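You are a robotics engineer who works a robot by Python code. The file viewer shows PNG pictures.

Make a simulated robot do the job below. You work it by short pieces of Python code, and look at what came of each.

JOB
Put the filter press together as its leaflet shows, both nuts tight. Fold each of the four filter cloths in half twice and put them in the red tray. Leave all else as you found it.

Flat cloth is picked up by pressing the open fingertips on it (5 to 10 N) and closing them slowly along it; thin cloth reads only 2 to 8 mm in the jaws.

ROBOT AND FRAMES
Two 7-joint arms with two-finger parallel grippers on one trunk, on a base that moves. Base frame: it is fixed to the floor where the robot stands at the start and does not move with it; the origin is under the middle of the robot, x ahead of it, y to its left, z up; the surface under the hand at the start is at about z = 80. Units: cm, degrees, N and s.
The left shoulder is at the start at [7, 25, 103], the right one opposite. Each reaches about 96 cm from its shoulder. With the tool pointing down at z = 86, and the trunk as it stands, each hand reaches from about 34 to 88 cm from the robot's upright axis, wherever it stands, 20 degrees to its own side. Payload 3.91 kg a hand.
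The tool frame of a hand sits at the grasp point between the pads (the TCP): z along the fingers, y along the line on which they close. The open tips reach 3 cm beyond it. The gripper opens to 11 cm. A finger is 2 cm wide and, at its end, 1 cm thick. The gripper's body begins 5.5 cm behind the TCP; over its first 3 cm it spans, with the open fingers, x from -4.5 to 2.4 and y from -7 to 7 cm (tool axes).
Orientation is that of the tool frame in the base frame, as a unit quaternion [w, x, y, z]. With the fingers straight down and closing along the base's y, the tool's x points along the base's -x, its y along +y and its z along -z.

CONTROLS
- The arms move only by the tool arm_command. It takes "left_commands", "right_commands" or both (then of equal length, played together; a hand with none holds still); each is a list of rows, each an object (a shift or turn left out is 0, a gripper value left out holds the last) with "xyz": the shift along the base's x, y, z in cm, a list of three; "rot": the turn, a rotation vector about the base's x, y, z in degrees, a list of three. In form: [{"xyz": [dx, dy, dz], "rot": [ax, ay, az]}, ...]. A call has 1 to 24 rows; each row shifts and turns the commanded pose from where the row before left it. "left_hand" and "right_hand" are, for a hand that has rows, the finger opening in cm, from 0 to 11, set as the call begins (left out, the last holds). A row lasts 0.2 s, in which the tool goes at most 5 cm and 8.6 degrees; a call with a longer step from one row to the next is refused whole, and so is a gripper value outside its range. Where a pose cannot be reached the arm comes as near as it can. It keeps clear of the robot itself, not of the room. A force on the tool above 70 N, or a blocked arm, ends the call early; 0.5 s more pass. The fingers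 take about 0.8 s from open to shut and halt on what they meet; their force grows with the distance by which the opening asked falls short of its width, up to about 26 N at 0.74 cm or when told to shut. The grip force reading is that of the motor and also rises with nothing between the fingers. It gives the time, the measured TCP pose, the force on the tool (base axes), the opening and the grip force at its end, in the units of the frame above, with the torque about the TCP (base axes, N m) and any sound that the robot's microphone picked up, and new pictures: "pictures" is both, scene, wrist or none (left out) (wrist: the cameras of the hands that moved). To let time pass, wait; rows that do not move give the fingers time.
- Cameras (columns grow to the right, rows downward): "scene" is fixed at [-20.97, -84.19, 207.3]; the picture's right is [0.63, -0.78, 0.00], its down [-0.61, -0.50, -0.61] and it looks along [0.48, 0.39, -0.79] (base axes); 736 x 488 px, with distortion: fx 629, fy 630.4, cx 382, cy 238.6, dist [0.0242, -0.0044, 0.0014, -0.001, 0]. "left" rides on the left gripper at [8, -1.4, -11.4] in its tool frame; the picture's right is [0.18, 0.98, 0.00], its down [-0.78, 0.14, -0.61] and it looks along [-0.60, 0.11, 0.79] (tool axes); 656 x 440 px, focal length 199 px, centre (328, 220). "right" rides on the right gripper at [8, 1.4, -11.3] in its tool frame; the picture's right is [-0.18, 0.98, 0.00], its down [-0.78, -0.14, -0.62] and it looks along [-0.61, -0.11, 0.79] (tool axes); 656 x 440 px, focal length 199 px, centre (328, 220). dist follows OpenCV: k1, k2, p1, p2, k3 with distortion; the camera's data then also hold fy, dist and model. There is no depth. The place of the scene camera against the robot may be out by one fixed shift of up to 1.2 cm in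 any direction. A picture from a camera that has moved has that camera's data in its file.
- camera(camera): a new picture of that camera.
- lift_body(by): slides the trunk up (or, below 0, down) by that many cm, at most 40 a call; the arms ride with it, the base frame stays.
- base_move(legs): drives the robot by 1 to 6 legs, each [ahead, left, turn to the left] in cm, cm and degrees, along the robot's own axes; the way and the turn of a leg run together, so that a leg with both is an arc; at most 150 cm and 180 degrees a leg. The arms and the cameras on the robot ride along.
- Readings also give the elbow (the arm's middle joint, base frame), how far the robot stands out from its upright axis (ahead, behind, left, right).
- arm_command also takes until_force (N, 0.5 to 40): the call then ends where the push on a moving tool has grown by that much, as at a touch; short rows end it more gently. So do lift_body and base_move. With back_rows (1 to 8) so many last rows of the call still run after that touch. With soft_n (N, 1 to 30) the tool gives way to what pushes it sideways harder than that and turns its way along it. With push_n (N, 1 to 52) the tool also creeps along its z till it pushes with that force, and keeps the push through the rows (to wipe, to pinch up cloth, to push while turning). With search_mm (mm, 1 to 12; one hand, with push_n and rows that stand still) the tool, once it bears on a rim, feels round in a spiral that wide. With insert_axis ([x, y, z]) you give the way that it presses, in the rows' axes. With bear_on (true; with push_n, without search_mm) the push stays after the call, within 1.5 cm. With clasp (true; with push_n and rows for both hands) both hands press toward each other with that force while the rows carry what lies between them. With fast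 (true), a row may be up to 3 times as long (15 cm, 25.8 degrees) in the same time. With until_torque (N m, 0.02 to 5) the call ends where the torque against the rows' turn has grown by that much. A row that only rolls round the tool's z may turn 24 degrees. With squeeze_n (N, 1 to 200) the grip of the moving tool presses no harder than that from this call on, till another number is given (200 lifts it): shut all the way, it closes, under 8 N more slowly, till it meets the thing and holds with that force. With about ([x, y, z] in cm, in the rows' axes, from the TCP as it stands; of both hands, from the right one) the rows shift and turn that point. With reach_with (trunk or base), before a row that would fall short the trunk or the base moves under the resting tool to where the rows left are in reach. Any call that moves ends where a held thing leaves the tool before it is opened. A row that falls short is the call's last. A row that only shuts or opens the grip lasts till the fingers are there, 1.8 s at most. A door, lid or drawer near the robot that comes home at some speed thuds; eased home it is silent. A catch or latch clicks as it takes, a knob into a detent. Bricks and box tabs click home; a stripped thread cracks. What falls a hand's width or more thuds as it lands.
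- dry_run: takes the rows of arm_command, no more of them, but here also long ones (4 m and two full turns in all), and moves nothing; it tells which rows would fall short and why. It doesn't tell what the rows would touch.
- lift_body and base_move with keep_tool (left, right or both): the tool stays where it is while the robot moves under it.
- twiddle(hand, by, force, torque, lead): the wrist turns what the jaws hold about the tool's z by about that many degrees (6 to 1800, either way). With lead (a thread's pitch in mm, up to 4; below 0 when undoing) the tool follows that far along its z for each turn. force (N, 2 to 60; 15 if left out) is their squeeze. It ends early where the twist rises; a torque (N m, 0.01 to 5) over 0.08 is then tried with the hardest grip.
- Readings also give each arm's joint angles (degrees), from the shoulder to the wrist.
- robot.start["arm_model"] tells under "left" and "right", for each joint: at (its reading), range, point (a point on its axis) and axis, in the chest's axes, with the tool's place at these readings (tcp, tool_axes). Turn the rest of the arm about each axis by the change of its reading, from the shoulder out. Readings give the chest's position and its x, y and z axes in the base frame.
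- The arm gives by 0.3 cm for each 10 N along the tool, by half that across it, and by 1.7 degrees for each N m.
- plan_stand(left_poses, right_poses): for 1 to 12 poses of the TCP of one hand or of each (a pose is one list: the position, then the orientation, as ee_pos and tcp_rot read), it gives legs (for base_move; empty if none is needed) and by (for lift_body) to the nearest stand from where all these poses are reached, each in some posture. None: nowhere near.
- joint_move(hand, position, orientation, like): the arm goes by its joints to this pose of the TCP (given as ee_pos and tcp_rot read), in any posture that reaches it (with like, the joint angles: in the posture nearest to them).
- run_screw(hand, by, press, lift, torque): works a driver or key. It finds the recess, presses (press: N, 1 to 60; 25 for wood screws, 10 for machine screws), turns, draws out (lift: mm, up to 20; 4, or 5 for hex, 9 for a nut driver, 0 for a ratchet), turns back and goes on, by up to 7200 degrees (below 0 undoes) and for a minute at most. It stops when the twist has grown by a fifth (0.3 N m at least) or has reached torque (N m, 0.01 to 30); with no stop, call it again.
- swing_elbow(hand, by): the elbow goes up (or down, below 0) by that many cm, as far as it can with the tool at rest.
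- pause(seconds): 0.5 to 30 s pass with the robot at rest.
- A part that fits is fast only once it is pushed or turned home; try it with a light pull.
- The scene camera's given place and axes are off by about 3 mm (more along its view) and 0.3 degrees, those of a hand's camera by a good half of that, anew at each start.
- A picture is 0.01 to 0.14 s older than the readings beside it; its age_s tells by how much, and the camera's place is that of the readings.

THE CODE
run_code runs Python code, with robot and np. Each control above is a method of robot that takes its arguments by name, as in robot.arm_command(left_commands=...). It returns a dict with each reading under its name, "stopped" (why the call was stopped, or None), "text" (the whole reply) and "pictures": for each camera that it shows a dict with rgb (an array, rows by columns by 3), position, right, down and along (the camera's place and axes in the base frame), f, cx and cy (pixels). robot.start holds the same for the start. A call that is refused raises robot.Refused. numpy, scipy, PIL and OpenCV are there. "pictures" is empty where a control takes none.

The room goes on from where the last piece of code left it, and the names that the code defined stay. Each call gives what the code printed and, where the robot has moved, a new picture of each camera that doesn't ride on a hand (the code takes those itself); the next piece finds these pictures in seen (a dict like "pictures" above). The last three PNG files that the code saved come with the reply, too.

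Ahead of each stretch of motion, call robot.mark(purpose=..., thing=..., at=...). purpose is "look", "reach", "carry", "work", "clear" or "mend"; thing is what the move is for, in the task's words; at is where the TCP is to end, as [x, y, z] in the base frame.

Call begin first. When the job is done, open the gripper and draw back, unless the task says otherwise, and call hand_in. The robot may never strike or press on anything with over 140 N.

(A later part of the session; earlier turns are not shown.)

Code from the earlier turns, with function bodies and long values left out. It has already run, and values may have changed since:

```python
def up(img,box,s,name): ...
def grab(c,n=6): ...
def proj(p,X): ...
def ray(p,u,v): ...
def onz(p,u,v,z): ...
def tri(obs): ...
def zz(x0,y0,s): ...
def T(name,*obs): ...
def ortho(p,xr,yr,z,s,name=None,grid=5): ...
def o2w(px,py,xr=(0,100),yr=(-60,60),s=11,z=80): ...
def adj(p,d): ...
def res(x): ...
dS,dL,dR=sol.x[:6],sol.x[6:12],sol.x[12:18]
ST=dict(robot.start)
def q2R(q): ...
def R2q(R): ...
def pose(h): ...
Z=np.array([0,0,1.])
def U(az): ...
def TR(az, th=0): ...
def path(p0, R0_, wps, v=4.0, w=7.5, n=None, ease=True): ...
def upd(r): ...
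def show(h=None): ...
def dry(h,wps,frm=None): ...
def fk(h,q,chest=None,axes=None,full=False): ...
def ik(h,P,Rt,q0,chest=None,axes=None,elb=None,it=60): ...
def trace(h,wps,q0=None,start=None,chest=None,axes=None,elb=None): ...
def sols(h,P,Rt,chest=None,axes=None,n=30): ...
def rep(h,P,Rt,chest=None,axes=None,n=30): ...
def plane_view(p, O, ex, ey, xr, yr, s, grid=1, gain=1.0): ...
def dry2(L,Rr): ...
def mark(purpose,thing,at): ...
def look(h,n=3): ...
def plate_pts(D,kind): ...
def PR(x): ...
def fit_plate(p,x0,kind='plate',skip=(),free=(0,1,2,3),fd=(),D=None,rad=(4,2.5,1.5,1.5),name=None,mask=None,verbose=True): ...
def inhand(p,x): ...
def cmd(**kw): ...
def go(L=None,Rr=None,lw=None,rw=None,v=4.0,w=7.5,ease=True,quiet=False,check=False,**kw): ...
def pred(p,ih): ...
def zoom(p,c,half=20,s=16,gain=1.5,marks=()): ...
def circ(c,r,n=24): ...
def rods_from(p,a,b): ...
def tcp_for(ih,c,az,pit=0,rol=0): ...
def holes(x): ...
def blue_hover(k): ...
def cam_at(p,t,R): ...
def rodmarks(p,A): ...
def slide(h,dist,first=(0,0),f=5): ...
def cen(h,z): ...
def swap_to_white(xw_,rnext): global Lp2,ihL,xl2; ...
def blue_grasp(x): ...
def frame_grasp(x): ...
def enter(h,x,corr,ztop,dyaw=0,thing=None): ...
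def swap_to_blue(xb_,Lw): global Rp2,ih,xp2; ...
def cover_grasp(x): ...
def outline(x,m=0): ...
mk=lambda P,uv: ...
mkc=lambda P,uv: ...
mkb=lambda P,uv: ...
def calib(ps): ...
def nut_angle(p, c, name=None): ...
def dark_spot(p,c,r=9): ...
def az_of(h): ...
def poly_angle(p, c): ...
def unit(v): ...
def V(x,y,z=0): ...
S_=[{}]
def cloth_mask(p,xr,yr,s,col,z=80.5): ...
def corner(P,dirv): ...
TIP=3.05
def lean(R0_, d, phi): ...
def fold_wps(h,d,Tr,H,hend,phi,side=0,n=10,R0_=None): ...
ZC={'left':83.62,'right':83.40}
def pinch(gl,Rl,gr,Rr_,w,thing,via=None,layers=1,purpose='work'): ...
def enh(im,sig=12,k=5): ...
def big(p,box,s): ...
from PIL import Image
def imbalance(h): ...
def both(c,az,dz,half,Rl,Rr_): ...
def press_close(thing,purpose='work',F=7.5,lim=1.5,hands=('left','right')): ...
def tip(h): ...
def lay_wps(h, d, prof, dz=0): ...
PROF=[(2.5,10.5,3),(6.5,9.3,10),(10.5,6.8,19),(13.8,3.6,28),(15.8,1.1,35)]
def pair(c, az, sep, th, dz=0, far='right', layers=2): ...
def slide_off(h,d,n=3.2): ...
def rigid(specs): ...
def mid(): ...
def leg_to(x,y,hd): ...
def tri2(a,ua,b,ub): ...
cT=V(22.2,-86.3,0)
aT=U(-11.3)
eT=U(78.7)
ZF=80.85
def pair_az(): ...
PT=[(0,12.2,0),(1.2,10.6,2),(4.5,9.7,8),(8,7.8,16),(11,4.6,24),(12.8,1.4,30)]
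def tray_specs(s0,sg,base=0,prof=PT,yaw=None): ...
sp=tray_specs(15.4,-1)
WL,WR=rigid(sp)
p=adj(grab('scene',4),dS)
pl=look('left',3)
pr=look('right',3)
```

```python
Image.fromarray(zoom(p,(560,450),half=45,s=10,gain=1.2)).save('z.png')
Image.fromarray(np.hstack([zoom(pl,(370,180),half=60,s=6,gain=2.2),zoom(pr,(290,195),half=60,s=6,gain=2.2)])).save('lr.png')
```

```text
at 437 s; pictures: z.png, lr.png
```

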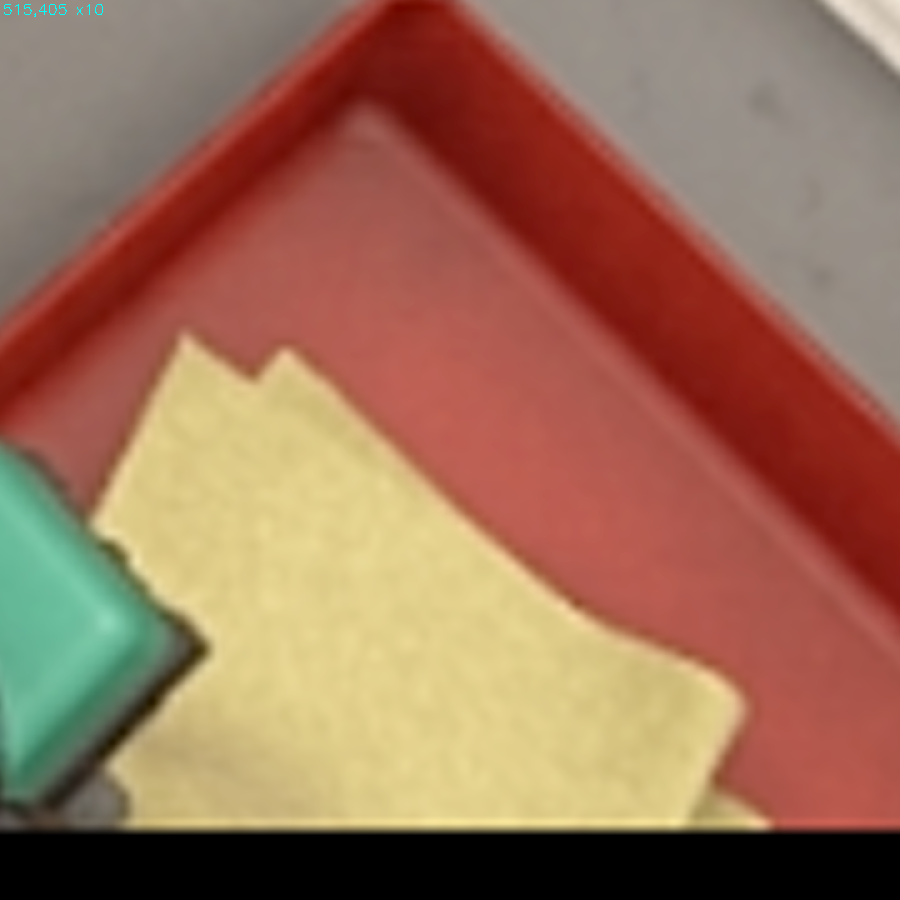

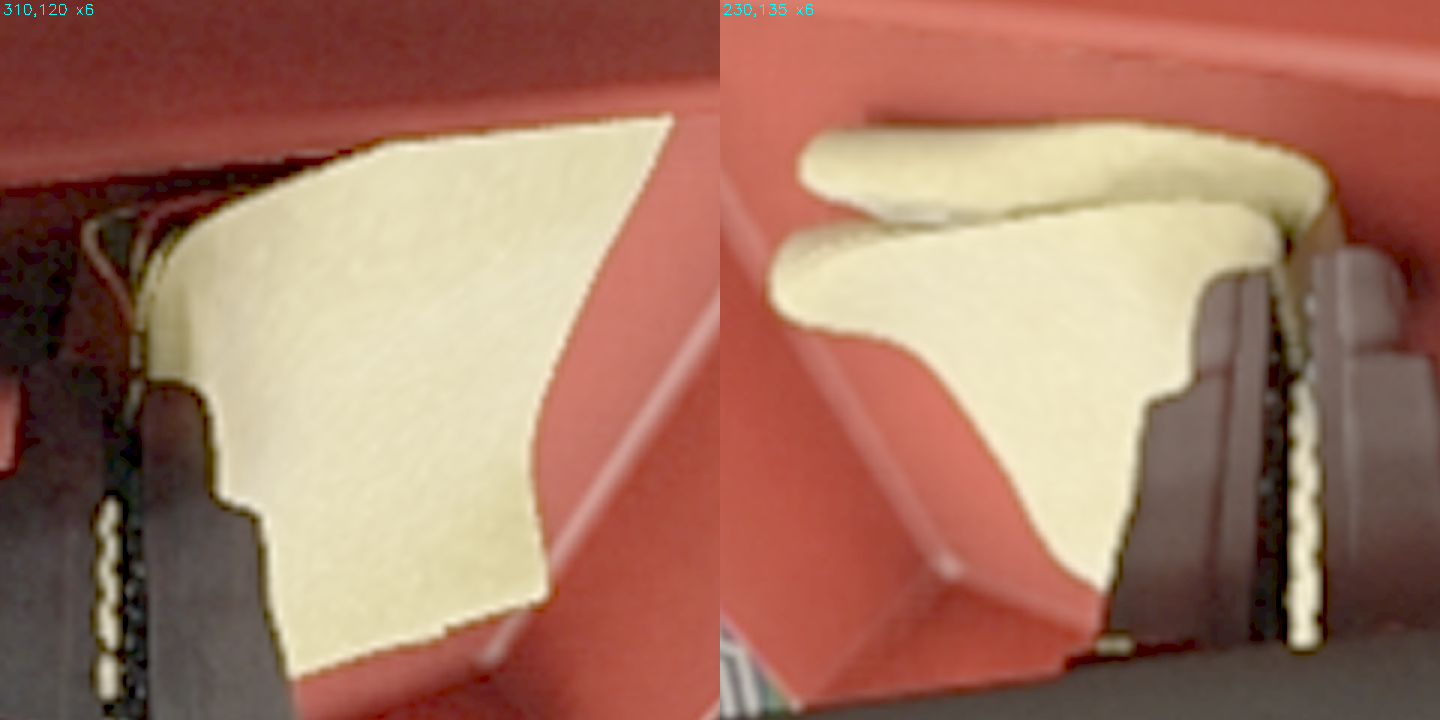

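```python
def off_tray(sg,phi0=30):
    d=aT*sg; m=mid()
    return rigid([(m+d*2.0+Z*2.2,0,d,-6),(m+d*2.5+Z*8,0,d,-18),(m+d*0+Z*15+eT*3,0,d,-phi0)])
WL,WR=off_tray(-1); print(dry2(WL,WR))
mark('clear','yellow filter cloth',WL[-1][0])
cmd(left_commands=S_,right_commands=S_,left_hand=1.6,right_hand=1.6)
go(L=WL,Rr=WR,v=3,w=6,check=True)
p=adj(grab('scene',4),dS)
pl=look('left',3); pr=look('right',3)
Image.fromarray(np.vstack([pl['rgb'][:260],pr['rgb'][:260]])).resize((1312,1040),Image.LANCZOS).save('lr.png')
a=ortho(pl,(15,47),(-102,-72),81.6,20,None,2); b=ortho(pr,(15,47),(-102,-72),81.4,20,None,2)
Image.fromarray((255*(np.hstack([a,b])/255.)**0.7).astype(np.uint8)).save('o.png')
```

```text
every row is in reach
left pos [26.15, -79.76, 100.48] F [0.0, 0.1, 0.0] M [-0.04, 0.02, -0.01] w 1.6 0.1 j [110.8, 15.8, -105.1, 110.8, 102.8, -65.2, 15.0] elb [40.19, -43.1, 128.59]
t 440.1 stopped None chest [-13.54, -55.3, 115.24]
right pos [24.51, -87.93, 100.16] F [-0.1, -0.1, 0.1] M [0.02, 0.01, 0.0] w 1.6 0.1 j [88.9, 43.5, -82.5, 117.9, -83.0, 87.8, 150.8] elb [-2.2, -117.19, 115.0]
t 440.1 stopped None chest [-13.54, -55.3, 115.24]
at 440 s; pictures: scene, lr.png, o.png
```

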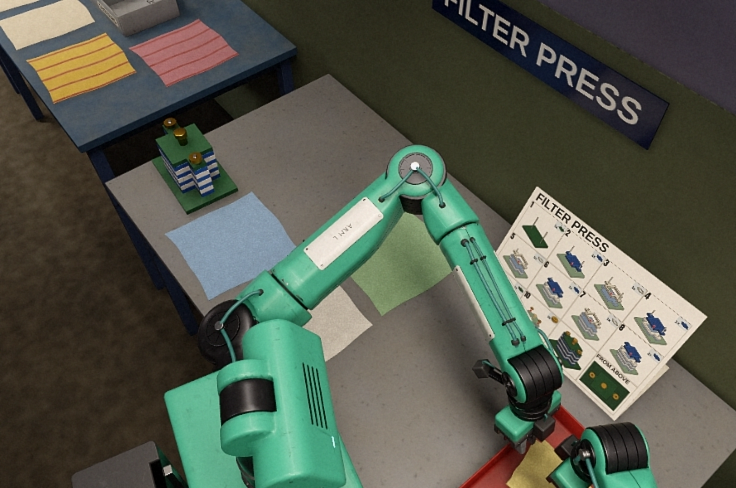

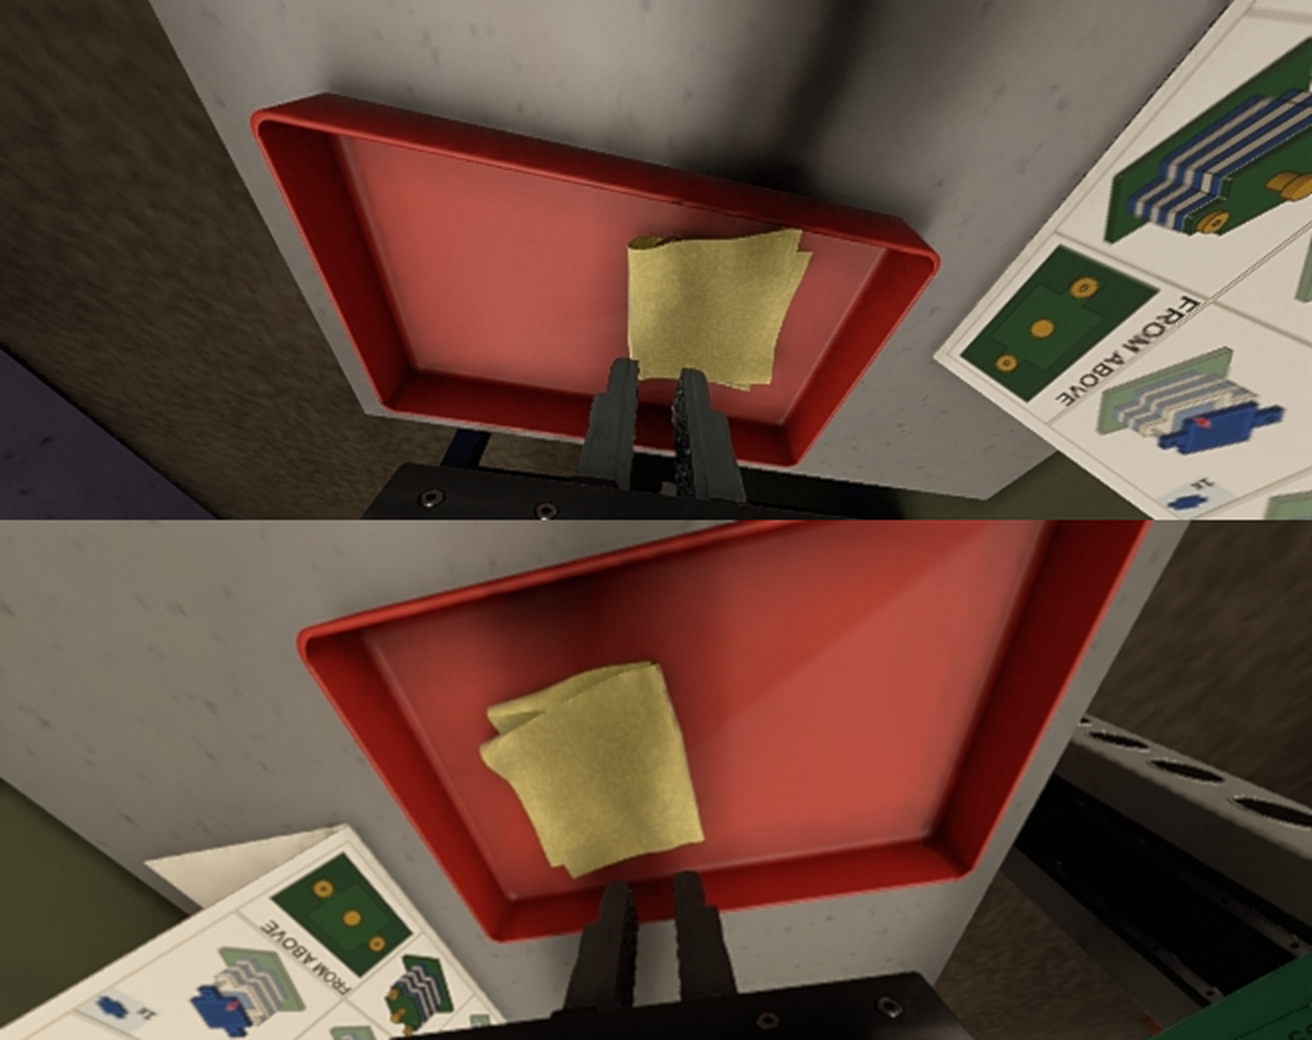

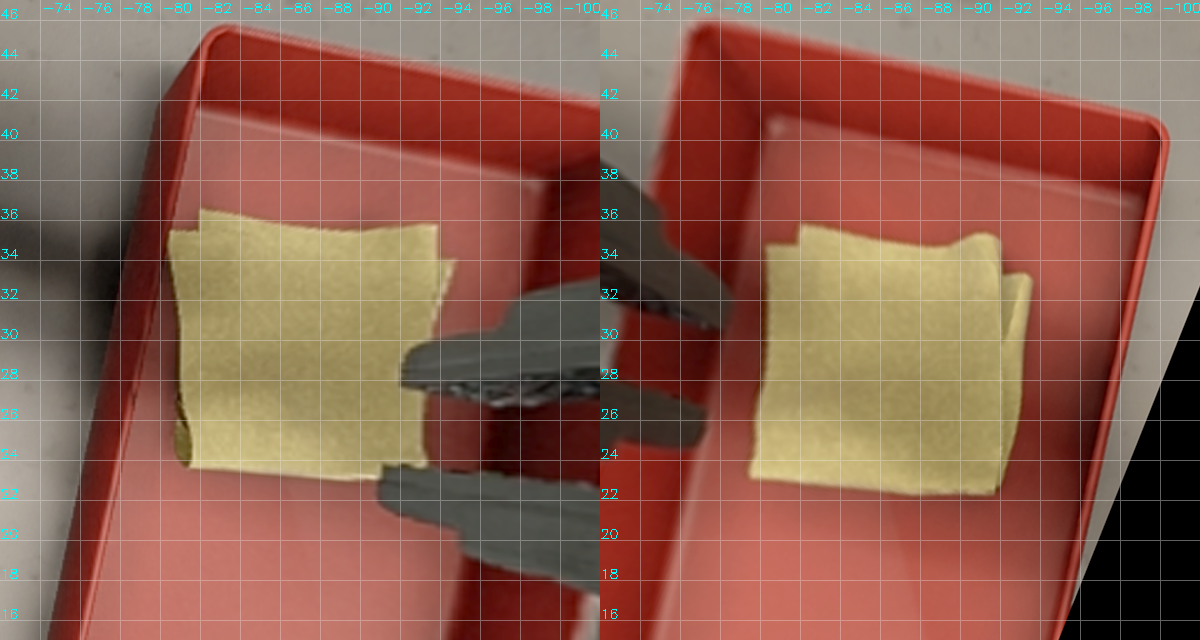

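```python
lg=leg_to(-2,-10,-14); print(lg)
mark('reach','green filter cloth',V(56,-18.5,92))
r=upd(robot.base_move(legs=[lg])); print(r['stopped'],ST['robot x, y, heading']); show()
Gc=np.array([(68.3,-19.5),(62.5,-43.4),(38.3,-37.2),(44.2,-13.4)])
def line_pts(a,b,ins=2.2):
    a=np.r_[a[:2],0]; b=np.r_[b[:2],0]; u=unit(a-b); return a-u*ins,b+u*ins,np.degrees(np.arctan2(u[1],u[0]))
gl,gr,az=line_pts((Gc[0]+Gc[3])/2,(Gc[1]+Gc[2])/2); print(gl,gr,az)
WL=[(gl+Z*91,TR(az))]; WR=[(gr+Z*91,TR(az-180))]
print(dry2(WL+[(gl+Z*83.7,None)],WR+[(gr+Z*83.5,None)]))
go(L=WL,Rr=WR,lw=4.2,rw=4.2,v=4,check=True)
p=adj(grab('scene',4),dS)
pl=look('left',3); pr=look('right',3)
a=ortho(pl,(34,72),(-47,-9),80.57,19,None,2); b=ortho(pr,(34,72),(-47,-9),80.35,19,None,2)
Image.fromarray((255*(np.hstack([a,b])/255.)**0.7).astype(np.uint8)).save('o.png')
```

```text
[-4.09360832559753, 46.531337364092856, 11.600000000000001]
None [-2.6, -10.21, -14.2]
left pos [42.02, -26.76, 100.41] F [0.1, 0.2, 0.1] M [-0.04, 0.02, 0.01] w 1.6 0.0 j [110.5, 15.8, -105.1, 110.6, 102.9, -65.2, 14.8] elb [48.71, 11.89, 128.5]
right pos [41.95, -35.1, 100.19] F [-0.3, 0.2, 0.1] M [-0.02, -0.04, 0.0] w 1.6 0.1 j [88.9, 43.6, -82.5, 118.0, -83.1, 87.7, 150.8] elb [21.48, -69.09, 114.99]
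t 443.2 stopped None chest [-1.69, -10.44, 115.24]
[ 55.726 -18.587   0.   ] [ 50.924 -38.163   0.   ] 76.21840276434637
every row is in reach
left pos [55.68, -18.63, 91.05] F [0.0, 0.2, 0.0] M [-0.05, 0.0, 0.0] w 4.19 0.2 j [102.4, 22.4, -113.7, 96.8, 99.7, -69.9, -19.2] elb [50.0, 16.19, 122.6]
t 444.9 stopped None chest [-1.64, -10.46, 115.24]
right pos [50.87, -38.17, 90.96] F [-0.6, 0.1, 0.6] M [-0.02, -0.07, 0.01] w 4.22 0.1 j [84.4, 35.4, -90.1, 100.8, -95.4, 87.7, 154.9] elb [25.71, -65.48, 111.99]
t 444.9 stopped None chest [-1.64, -10.46, 115.24]
at 445 s; pictures: scene, o.png
```

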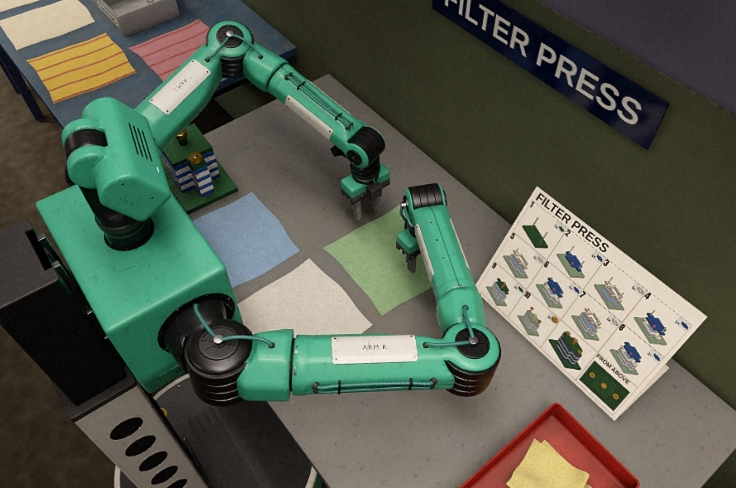

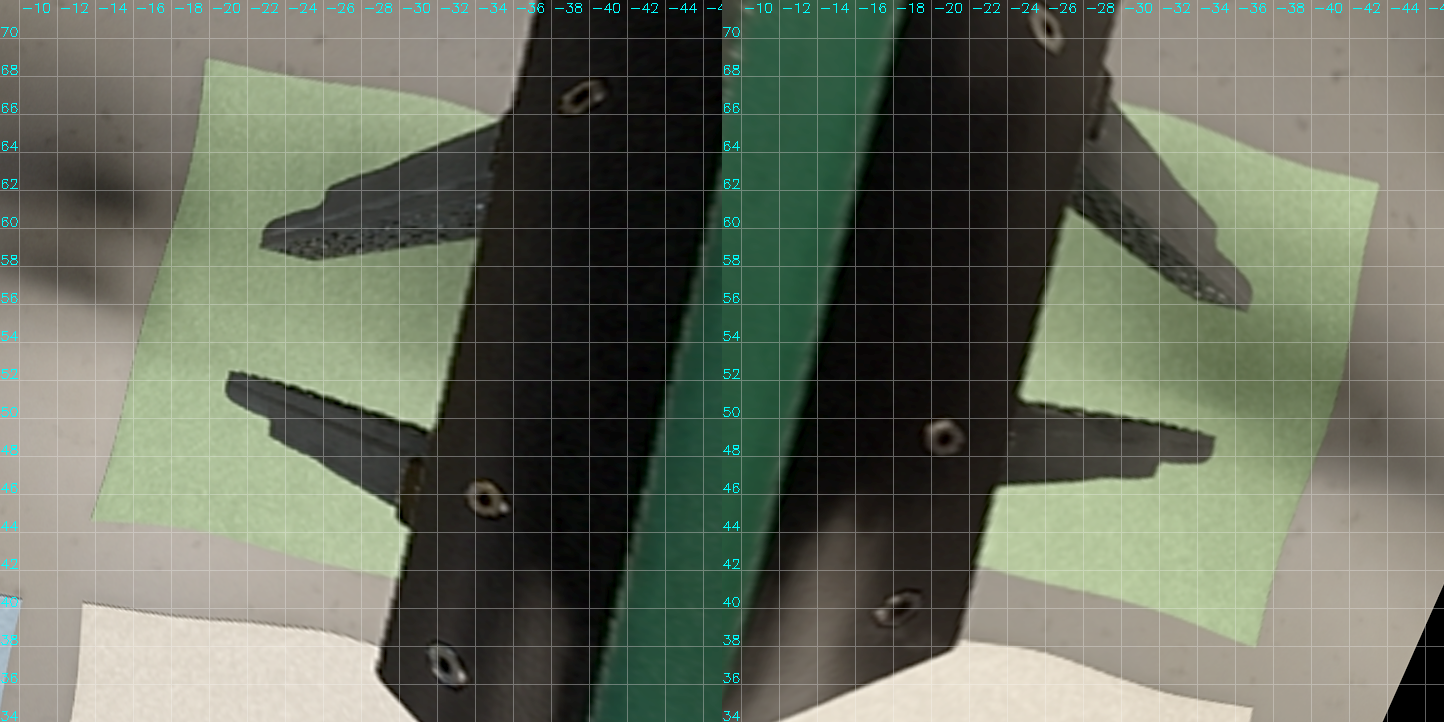

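```python
gl=V(56.2,-19.2,ZC['left']+0.1); gr=V(50.65,-38.8,ZC['right']+0.1); az=75.5
mark('reach','green filter cloth',gl)
go(L=[(gl+2*Z,TR(az)),(gl,None)],Rr=[(gr+2*Z,TR(az-180)),(gr,None)],v=3,quiet=True,check=True)
press_close('green filter cloth')
pl=look('left',3); pr=look('right',3)
a=ortho(pl,(34,72),(-47,-9),80.57,19,None,2); b=ortho(pr,(34,72),(-47,-9),80.35,19,None,2)
Image.fromarray((255*(np.hstack([a,b])/255.)**0.7).astype(np.uint8)).save('o.png')
```

```text
imb {'left': [0.29, 8.11], 'right': [1.54, 8.7]}
imb {'left': [0.61, 7.1], 'right': [-1.99, 6.99]}
left pos [56.26, -19.22, 83.5] F [-1.1, 0.4, 7.2] M [0.03, 0.04, 0.01] w 0.26 26.1 j [95.3, 19.8, -116.4, 92.4, 93.7, -65.2, -19.4] elb [50.8, 14.2, 117.99]
right pos [50.67, -38.78, 83.36] F [0.6, 0.3, 5.8] M [-0.06, -0.04, 0.01] w 0.26 25.9 j [78.5, 35.4, -93.6, 98.4, -101.2, 81.0, 154.4] elb [25.21, -65.32, 108.49]
t 451.8 stopped None chest [-1.74, -10.46, 115.35]
at 452 s; pictures: scene, o.png
```

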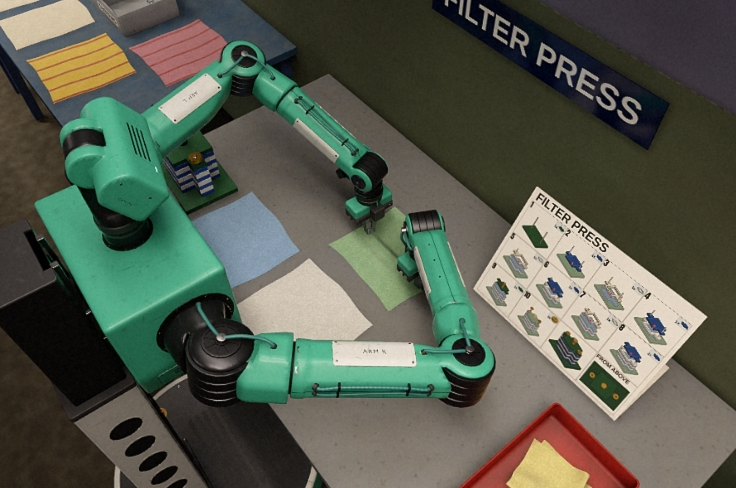

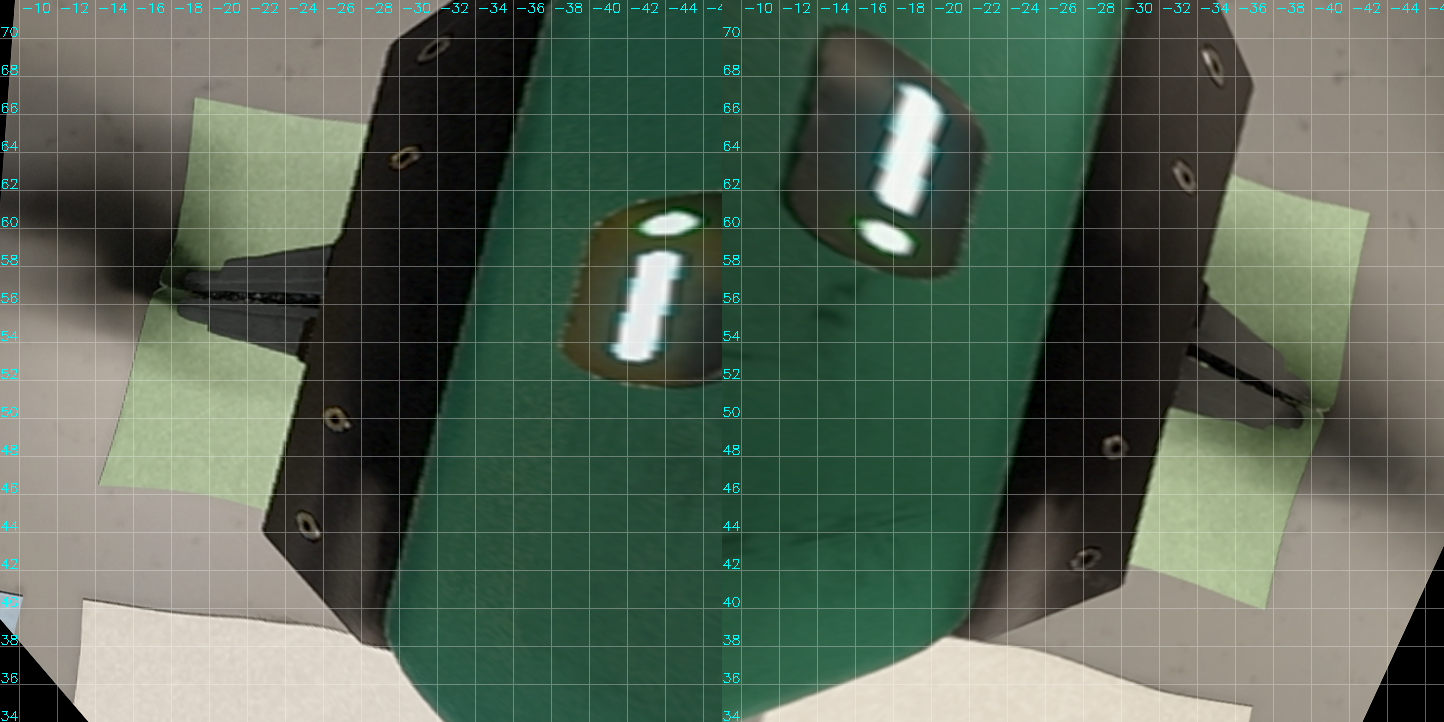

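```python
def press_close(thing,purpose='work',F=7.5,lim=1.9,hands=('left','right')):
    mark(purpose,thing,pose(hands[0])[0]-0.2*Z)
    cmd(**{h+'_commands':S_*3 for h in hands},push_n=F)
    for it in range(2):
        imb={h:imbalance(h) for h in hands}; print('imb',{h:np.round(v,2).tolist() for h,v in imb.items()})
        if all(abs(v[0])<lim and v[1]>3.5 for v in imb.values()): break
        a={}
        for h in hands:
            R=pose(h)[1]; k=np.clip(imb[h][0]*0.2,-1,1) if abs(imb[h][0])>=lim and imb[h][1]>3.5 else 0
            a[h+'_commands']=[{'rot':[float(x) for x in -R[:,0]*k]},{},{}]
        cmd(**a,push_n=F)
    cmd(**{h+'_commands':S_*7 for h in hands},**{h+'_hand':0 for h in hands},push_n=F,squeeze_n=20); show()
def stretch(WL,WR,amt,start=0):
    # widen the pair a little so the fold line stays taut
    L=[];R_=[]
    for i,(a,b) in enumerate(zip(WL,WR)):
        u=unit((a[0]-b[0])*V(1,1,0))*amt/2*(0.4 if i<start else 1); L.append((a[0]+u,a[1])); R_.append((b[0]-u,b[1]))
    return L,R_
m=mid(); a0=pair_az(); print(m,a0)
azn=84; yaw=azn-a0; d=U(azn-90); p0=V(47,-21,0); z0=m[2]
sp=[(m+V(-0.3,0.2,5),0,None,0),(m+V(-2,2,11.5),yaw*0.3,None,0),(p0+Z*(z0+12.7),yaw,None,0)]
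sp2=[(p0+d*s+Z*(z0+hh),yaw,d,phi) for s,hh,phi in PROF]
WL,WR=stretch(*rigid(sp+sp2),0.3,1)
print(dry2(WL,WR))
```

```text
[ 53.481 -28.995  80.38 ] 74.0128749064485
every row is in reach
at 452 s; pictures: scene
```

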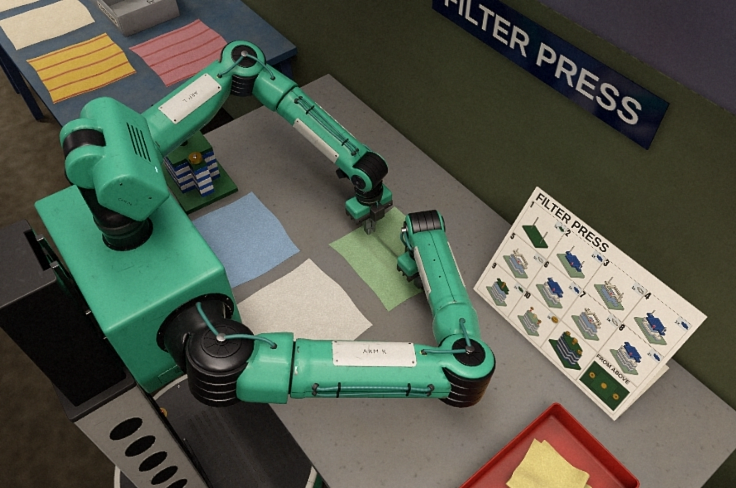

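```python
sp2=[(p0+d*s+Z*(z0+hh+0.15),yaw,d,phi) for s,hh,phi in PROF]
WL,WR=stretch(*rigid(sp+sp2),0.3,1)
mark('work','green filter cloth',WL[-1][0])
go(L=WL[:3],Rr=WR[:3],v=2.6,w=6,check=True,quiet=True)
pl=look('left',1); pr=look('right',1); hang=np.hstack([zoom(pl,(328,150),half=60,s=4,gain=1.6),zoom(pr,(328,150),half=60,s=4,gain=1.6)])
go(L=WL[3:],Rr=WR[3:],v=2.0,w=5,check=True)
p=adj(grab('scene',4),dS); Image.fromarray(zoom(p,proj(p,V(57,-22,82)),half=60,s=8,gain=1.3)).save('z.png')
pl=look('left',3); pr=look('right',3)
Image.fromarray(np.vstack([hang,np.hstack([zoom(pl,(310,160),half=80,s=3,gain=1.6),zoom(pr,(346,160),half=80,s=3,gain=1.6)])])).save('lr.png')
```

```text
left pos [65.57, -12.63, 84.28] F [-0.3, -3.6, -0.3] M [-0.14, 0.0, 0.08] w 0.26 26.4 j [85.9, 15.5, -109.9, 50.3, 123.0, -97.5, -48.7] elb [50.72, 11.2, 111.79]
t 457.3 stopped None chest [-1.53, -10.33, 115.23]
right pos [63.71, -32.97, 84.0] F [0.0, 4.5, -0.2] M [0.02, -0.06, -0.01] w 0.26 26.4 j [78.4, -12.0, -94.3, 7.6, -82.4, 112.4, 100.8] elb [37.7, -35.7, 107.29]
t 457.3 stopped None chest [-1.53, -10.33, 115.23]
at 457 s; pictures: scene, z.png, lr.png
```

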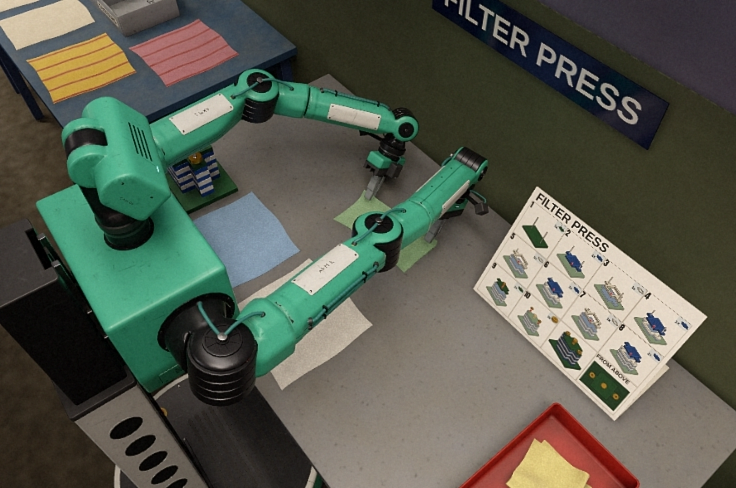

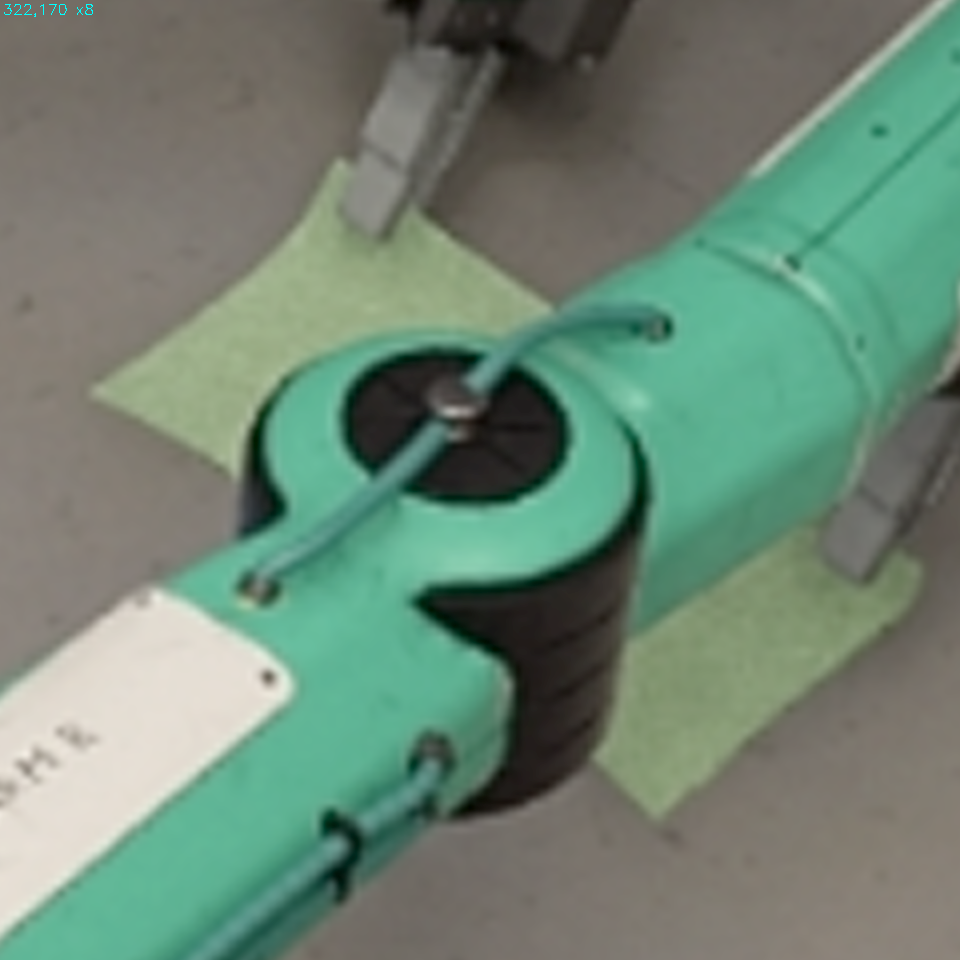

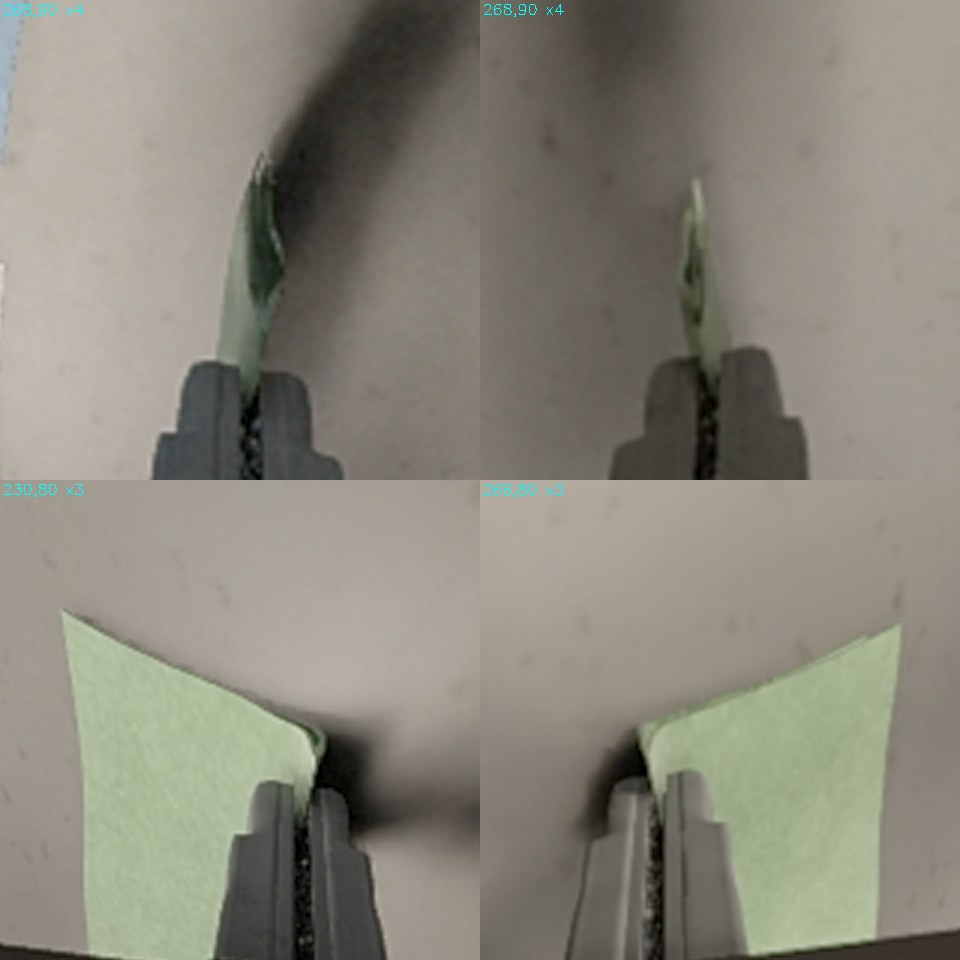

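```python
Image.fromarray(np.hstack([zoom(pl,(262,135),half=25,s=10,gain=1.6),zoom(pr,(395,137),half=25,s=10,gain=1.6)])).save('zz.png')
m=mid(); c2=m-4.3*d; c2[2]=0; print(c2)
H=pair(c2,azn-90,11,10,5); e2=U(azn)
def slide_off(h,d,n=3.0):
    p,R=pose(h); R2=lean(R,d,-9); t=tip(h)+d*n*0.72+Z*n*0.7; return (t-TIP*R2[:,2],R2)
a=slide_off('left',d); b=slide_off('right',d)
WL=[a,(c2+5*d+11*e2+90.5*Z,lean(TR(azn+20),d,12)),(c2-3.5*d+8*e2+90.5*Z,TR(azn+62,-5)),H['left']]
WR=[b,(c2+5*d-11*e2+90.5*Z,lean(TR(azn-160),d,12)),(c2+6*d-8*e2+90.5*Z,TR(azn-118,-5)),H['right']]
print(dry2(WL,WR))
mark('clear','green filter cloth',a[0])
cmd(left_commands=S_,right_commands=S_,left_hand=1.4,right_hand=1.4)
mark('reach','green filter cloth',H['left'][0])
go(L=WL,Rr=WR,v=4,w=8,check=True)
p=adj(grab('scene',4),dS)
pl=look('left',3); pr=look('right',3)
a=ortho(pl,(44,74),(-40,-4),80.65,20,None,2); b=ortho(pr,(44,74),(-40,-4),80.45,20,None,2)
Image.fromarray((255*(np.hstack([a,b])/255.)**0.7).astype(np.uint8)).save('o.png')
```

```text
[ 58.639 -22.172   0.   ]
every row is in reach
left pos [52.59, -21.59, 88.85] F [0.1, 0.2, -0.3] M [-0.05, 0.03, 0.0] w 1.44 0.1 j [108.9, 13.5, -124.3, 102.8, 92.3, -58.7, 94.1] elb [49.1, 10.4, 127.02]
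t 462.6 stopped None chest [-1.57, -10.41, 115.28]
right pos [64.18, -22.84, 88.65] F [-0.4, 0.0, 0.1] M [-0.01, -0.04, 0.01] w 1.34 0.2 j [83.9, 1.4, -91.5, 55.1, -87.2, 91.9, 45.5] elb [37.29, -45.09, 110.99]
t 462.6 stopped None chest [-1.57, -10.41, 115.28]
at 463 s; pictures: scene, zz.png, o.png
```

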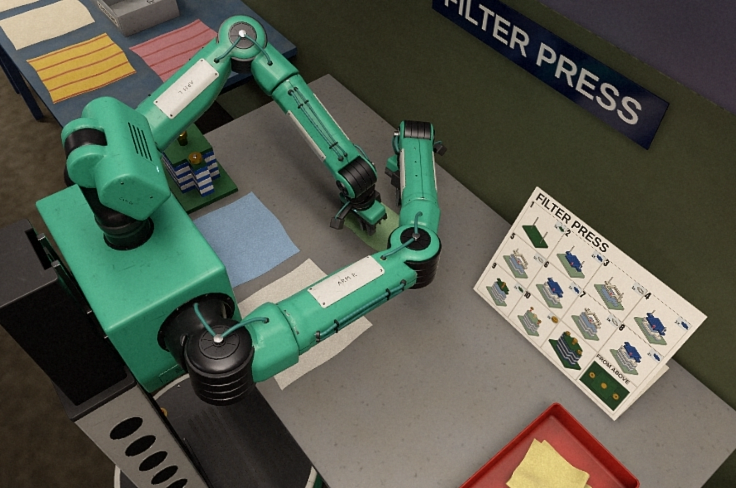

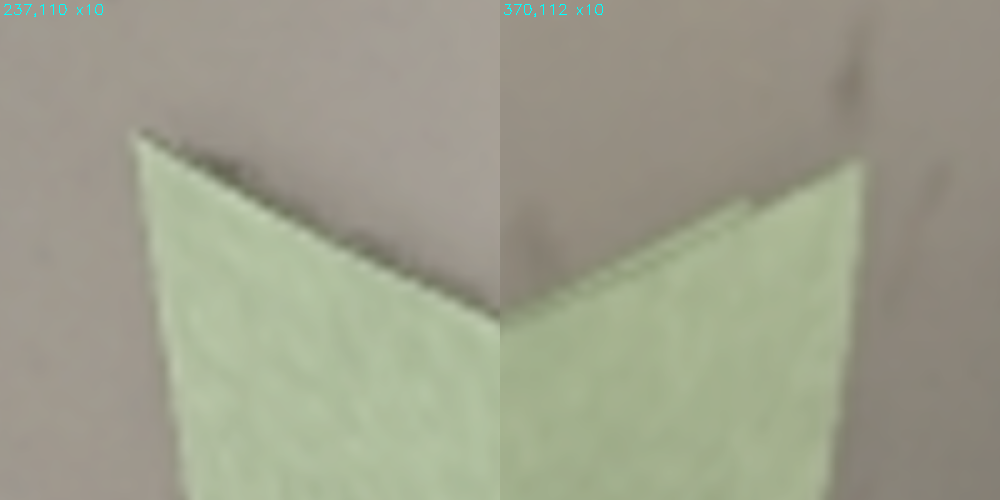

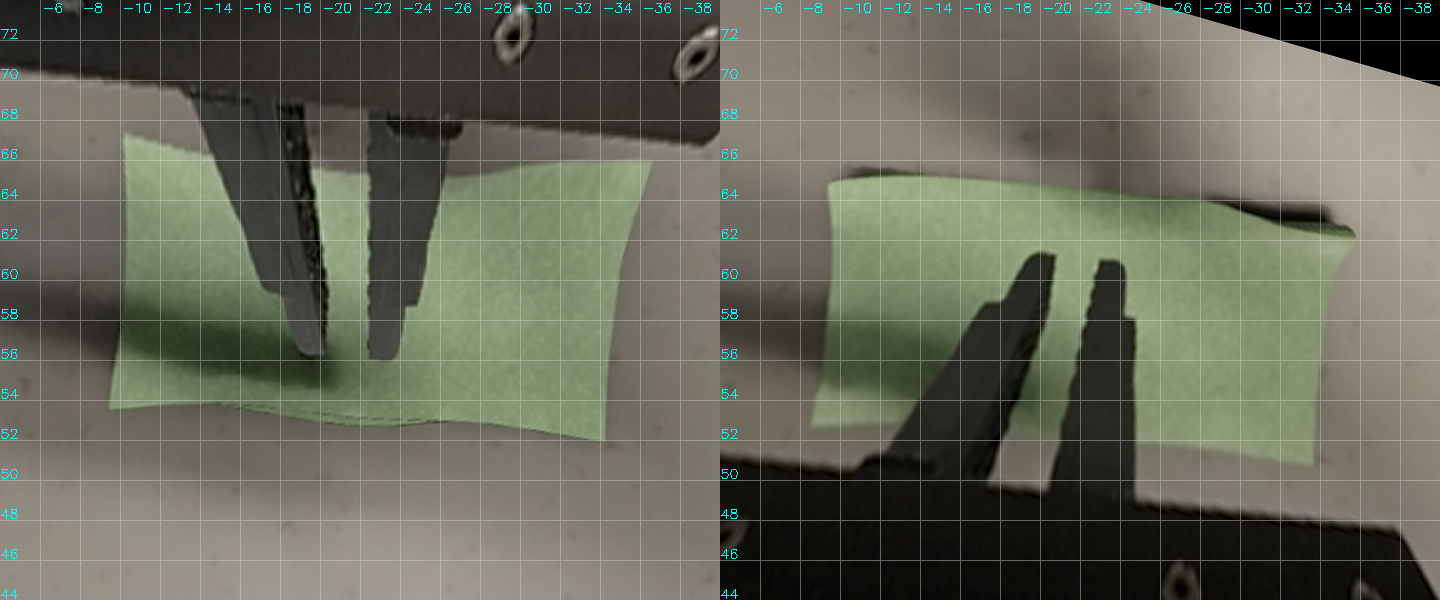

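```python
c2=V(58.87,-22.05,0)
G=pair(c2,-4,7.6,10,0.15); H=pair(c2,-4,8,10,2)
mark('reach','green filter cloth',G['left'][0])
go(L=[H['left'],G['left']],Rr=[H['right'],G['right']],lw=4.4,rw=4.4,v=2.5,check=True,quiet=True)
press_close('green filter cloth',F=8)
pl=look('left',3); pr=look('right',3)
a=ortho(pl,(44,74),(-40,-4),80.65,20,None,2); b=ortho(pr,(44,74),(-40,-4),80.45,20,None,2)
Image.fromarray((255*(np.hstack([a,b])/255.)**0.7).astype(np.uint8)).save('o.png')
Image.fromarray(np.vstack([zoom(pl,(328,190),half=150,s=3,gain=1.6)[200:680],zoom(pr,(328,190),half=150,s=3,gain=1.6)[200:680]])).save('lr.png')
```

```text
imb {'left': [-0.35, 5.78], 'right': [-0.77, 9.21]}
left pos [54.68, -21.86, 83.75] F [1.1, 1.3, 9.6] M [0.02, 0.0, -0.02] w 0.54 22.4 j [103.5, 12.0, -126.8, 97.4, 88.1, -55.6, 95.1] elb [49.99, 9.22, 123.3]
right pos [63.14, -22.29, 83.53] F [-2.1, -0.1, 7.7] M [-0.03, 0.01, -0.02] w 0.22 26.2 j [80.1, 1.0, -93.5, 55.2, -89.4, 88.2, 44.2] elb [36.99, -44.71, 108.3]
t 468.3 stopped None chest [-1.75, -10.34, 115.27]
at 469 s; pictures: scene, o.png, lr.png
```

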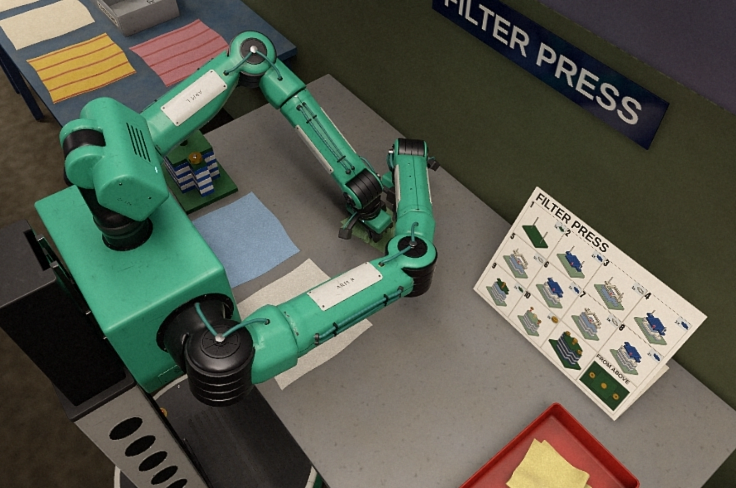

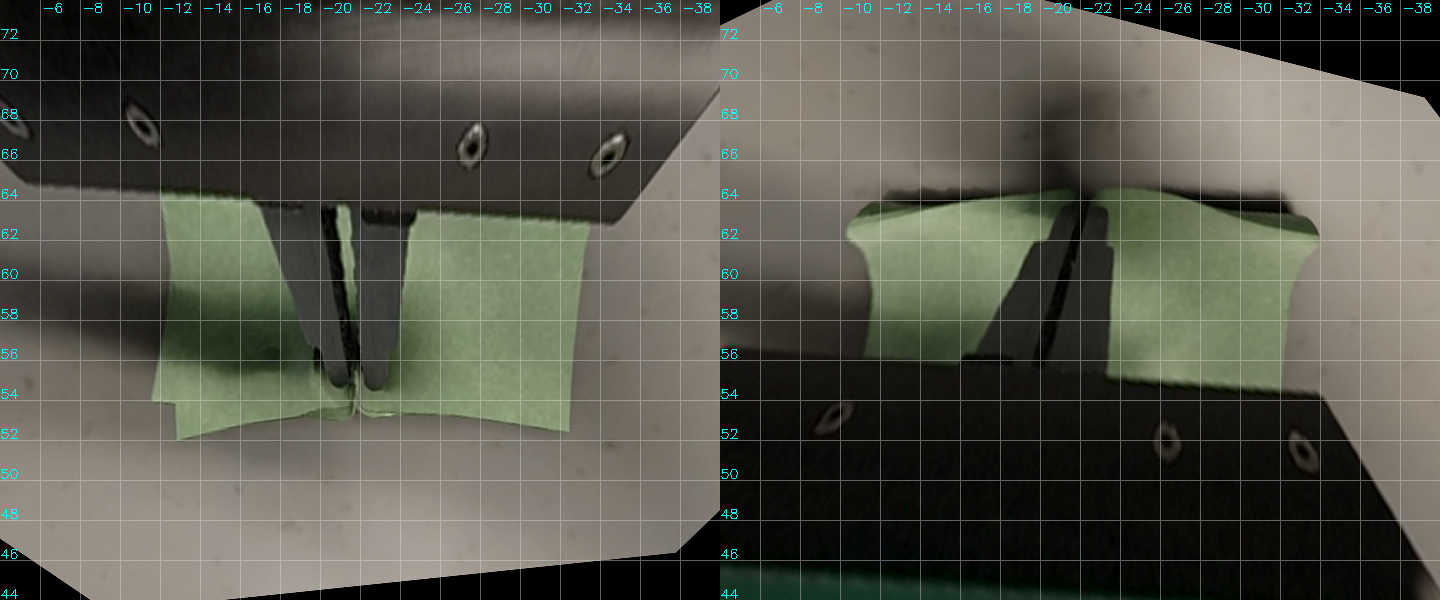

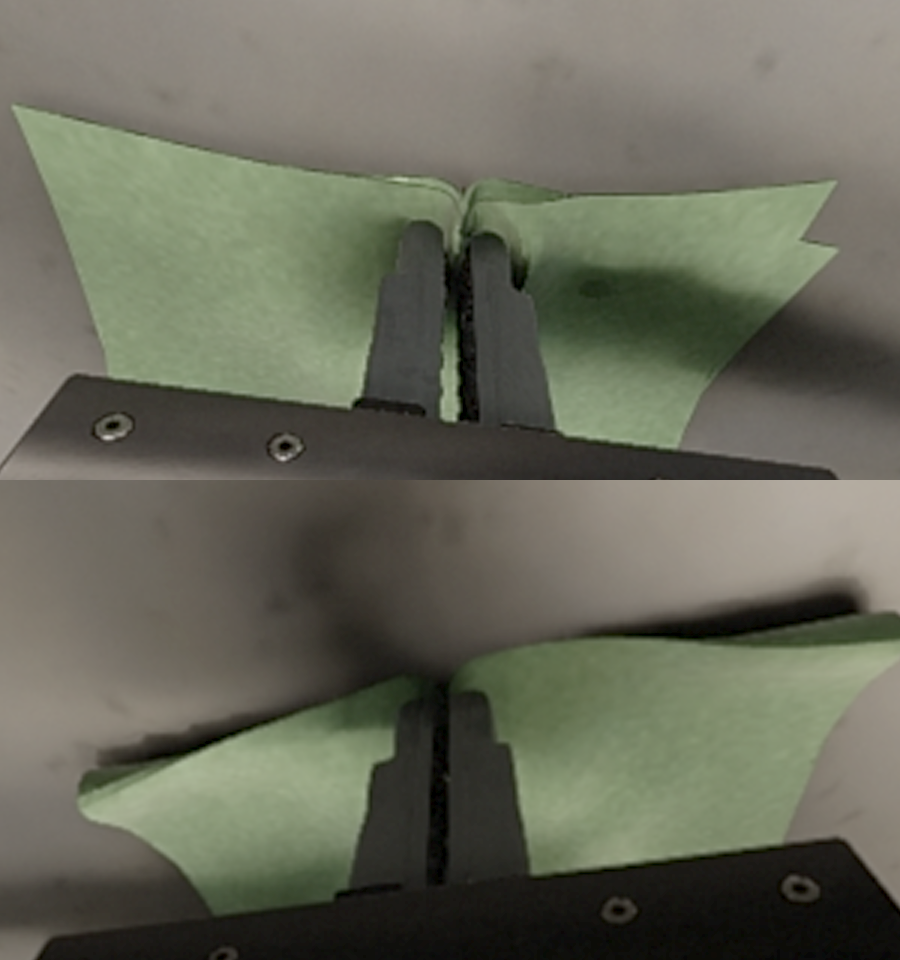

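```python
def rel2w(a,l,z,b=None):
    x,y,hd=ST['robot x, y, heading'] if b is None else b; return V(x,y,z)+a*U(hd)+l*U(hd+90)
m=mid(); a0=pair_az()%360; hd=ST['robot x, y, heading'][2]; yaw=(hd+78.7+25.3)-a0; pc=rel2w(56,-9,100.3); print(m,a0,yaw,pc)
WL,WR=rigid([(m+5*Z,0,None,0),(m+V(-0.5,-0.3,12),0,None,0),(np.r_[(0.65*m+0.35*pc)[:2],98],yaw*0.3,None,0),(np.r_[(0.3*m+0.7*pc)[:2],100],yaw*0.65,None,0),(pc,yaw,None,0)])
print(dry2(WL,WR))
mark('carry','green filter cloth',WL[-1][0])
go(L=WL,Rr=WR,v=3,w=7,check=True)
p=adj(grab('scene',4),dS); Image.fromarray(zoom(p,proj(p,pc-6*Z),half=50,s=8,gain=1.3)).save('z.png')
pl=look('left',3); pr=look('right',3)
Image.fromarray(np.hstack([zoom(pl,(328,160),half=60,s=6,gain=1.6),zoom(pr,(328,160),half=60,s=6,gain=1.6)])).save('lr.png')
```

```text
[ 58.925 -22.078  80.637] 177.30291750173194 -87.50291750173194 [ 49.481 -32.682 100.3  ]
every row is in reach
left pos [49.53, -28.29, 102.93] F [0.1, -0.1, -0.3] M [-0.06, 0.01, 0.04] w 0.48 21.3 j [109.4, 15.9, -103.4, 98.0, 107.2, -69.8, 1.3] elb [48.9, 11.9, 127.7]
t 473.4 stopped None chest [-1.66, -10.5, 115.19]
right pos [49.39, -36.95, 102.76] F [-0.2, 0.4, 0.4] M [-0.02, -0.01, 0.01] w 0.22 26.3 j [93.3, 39.0, -84.6, 103.5, -79.7, 88.6, 142.2] elb [23.92, -67.09, 117.3]
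t 473.4 stopped None chest [-1.66, -10.5, 115.19]
at 474 s; pictures: scene, z.png, lr.png
```

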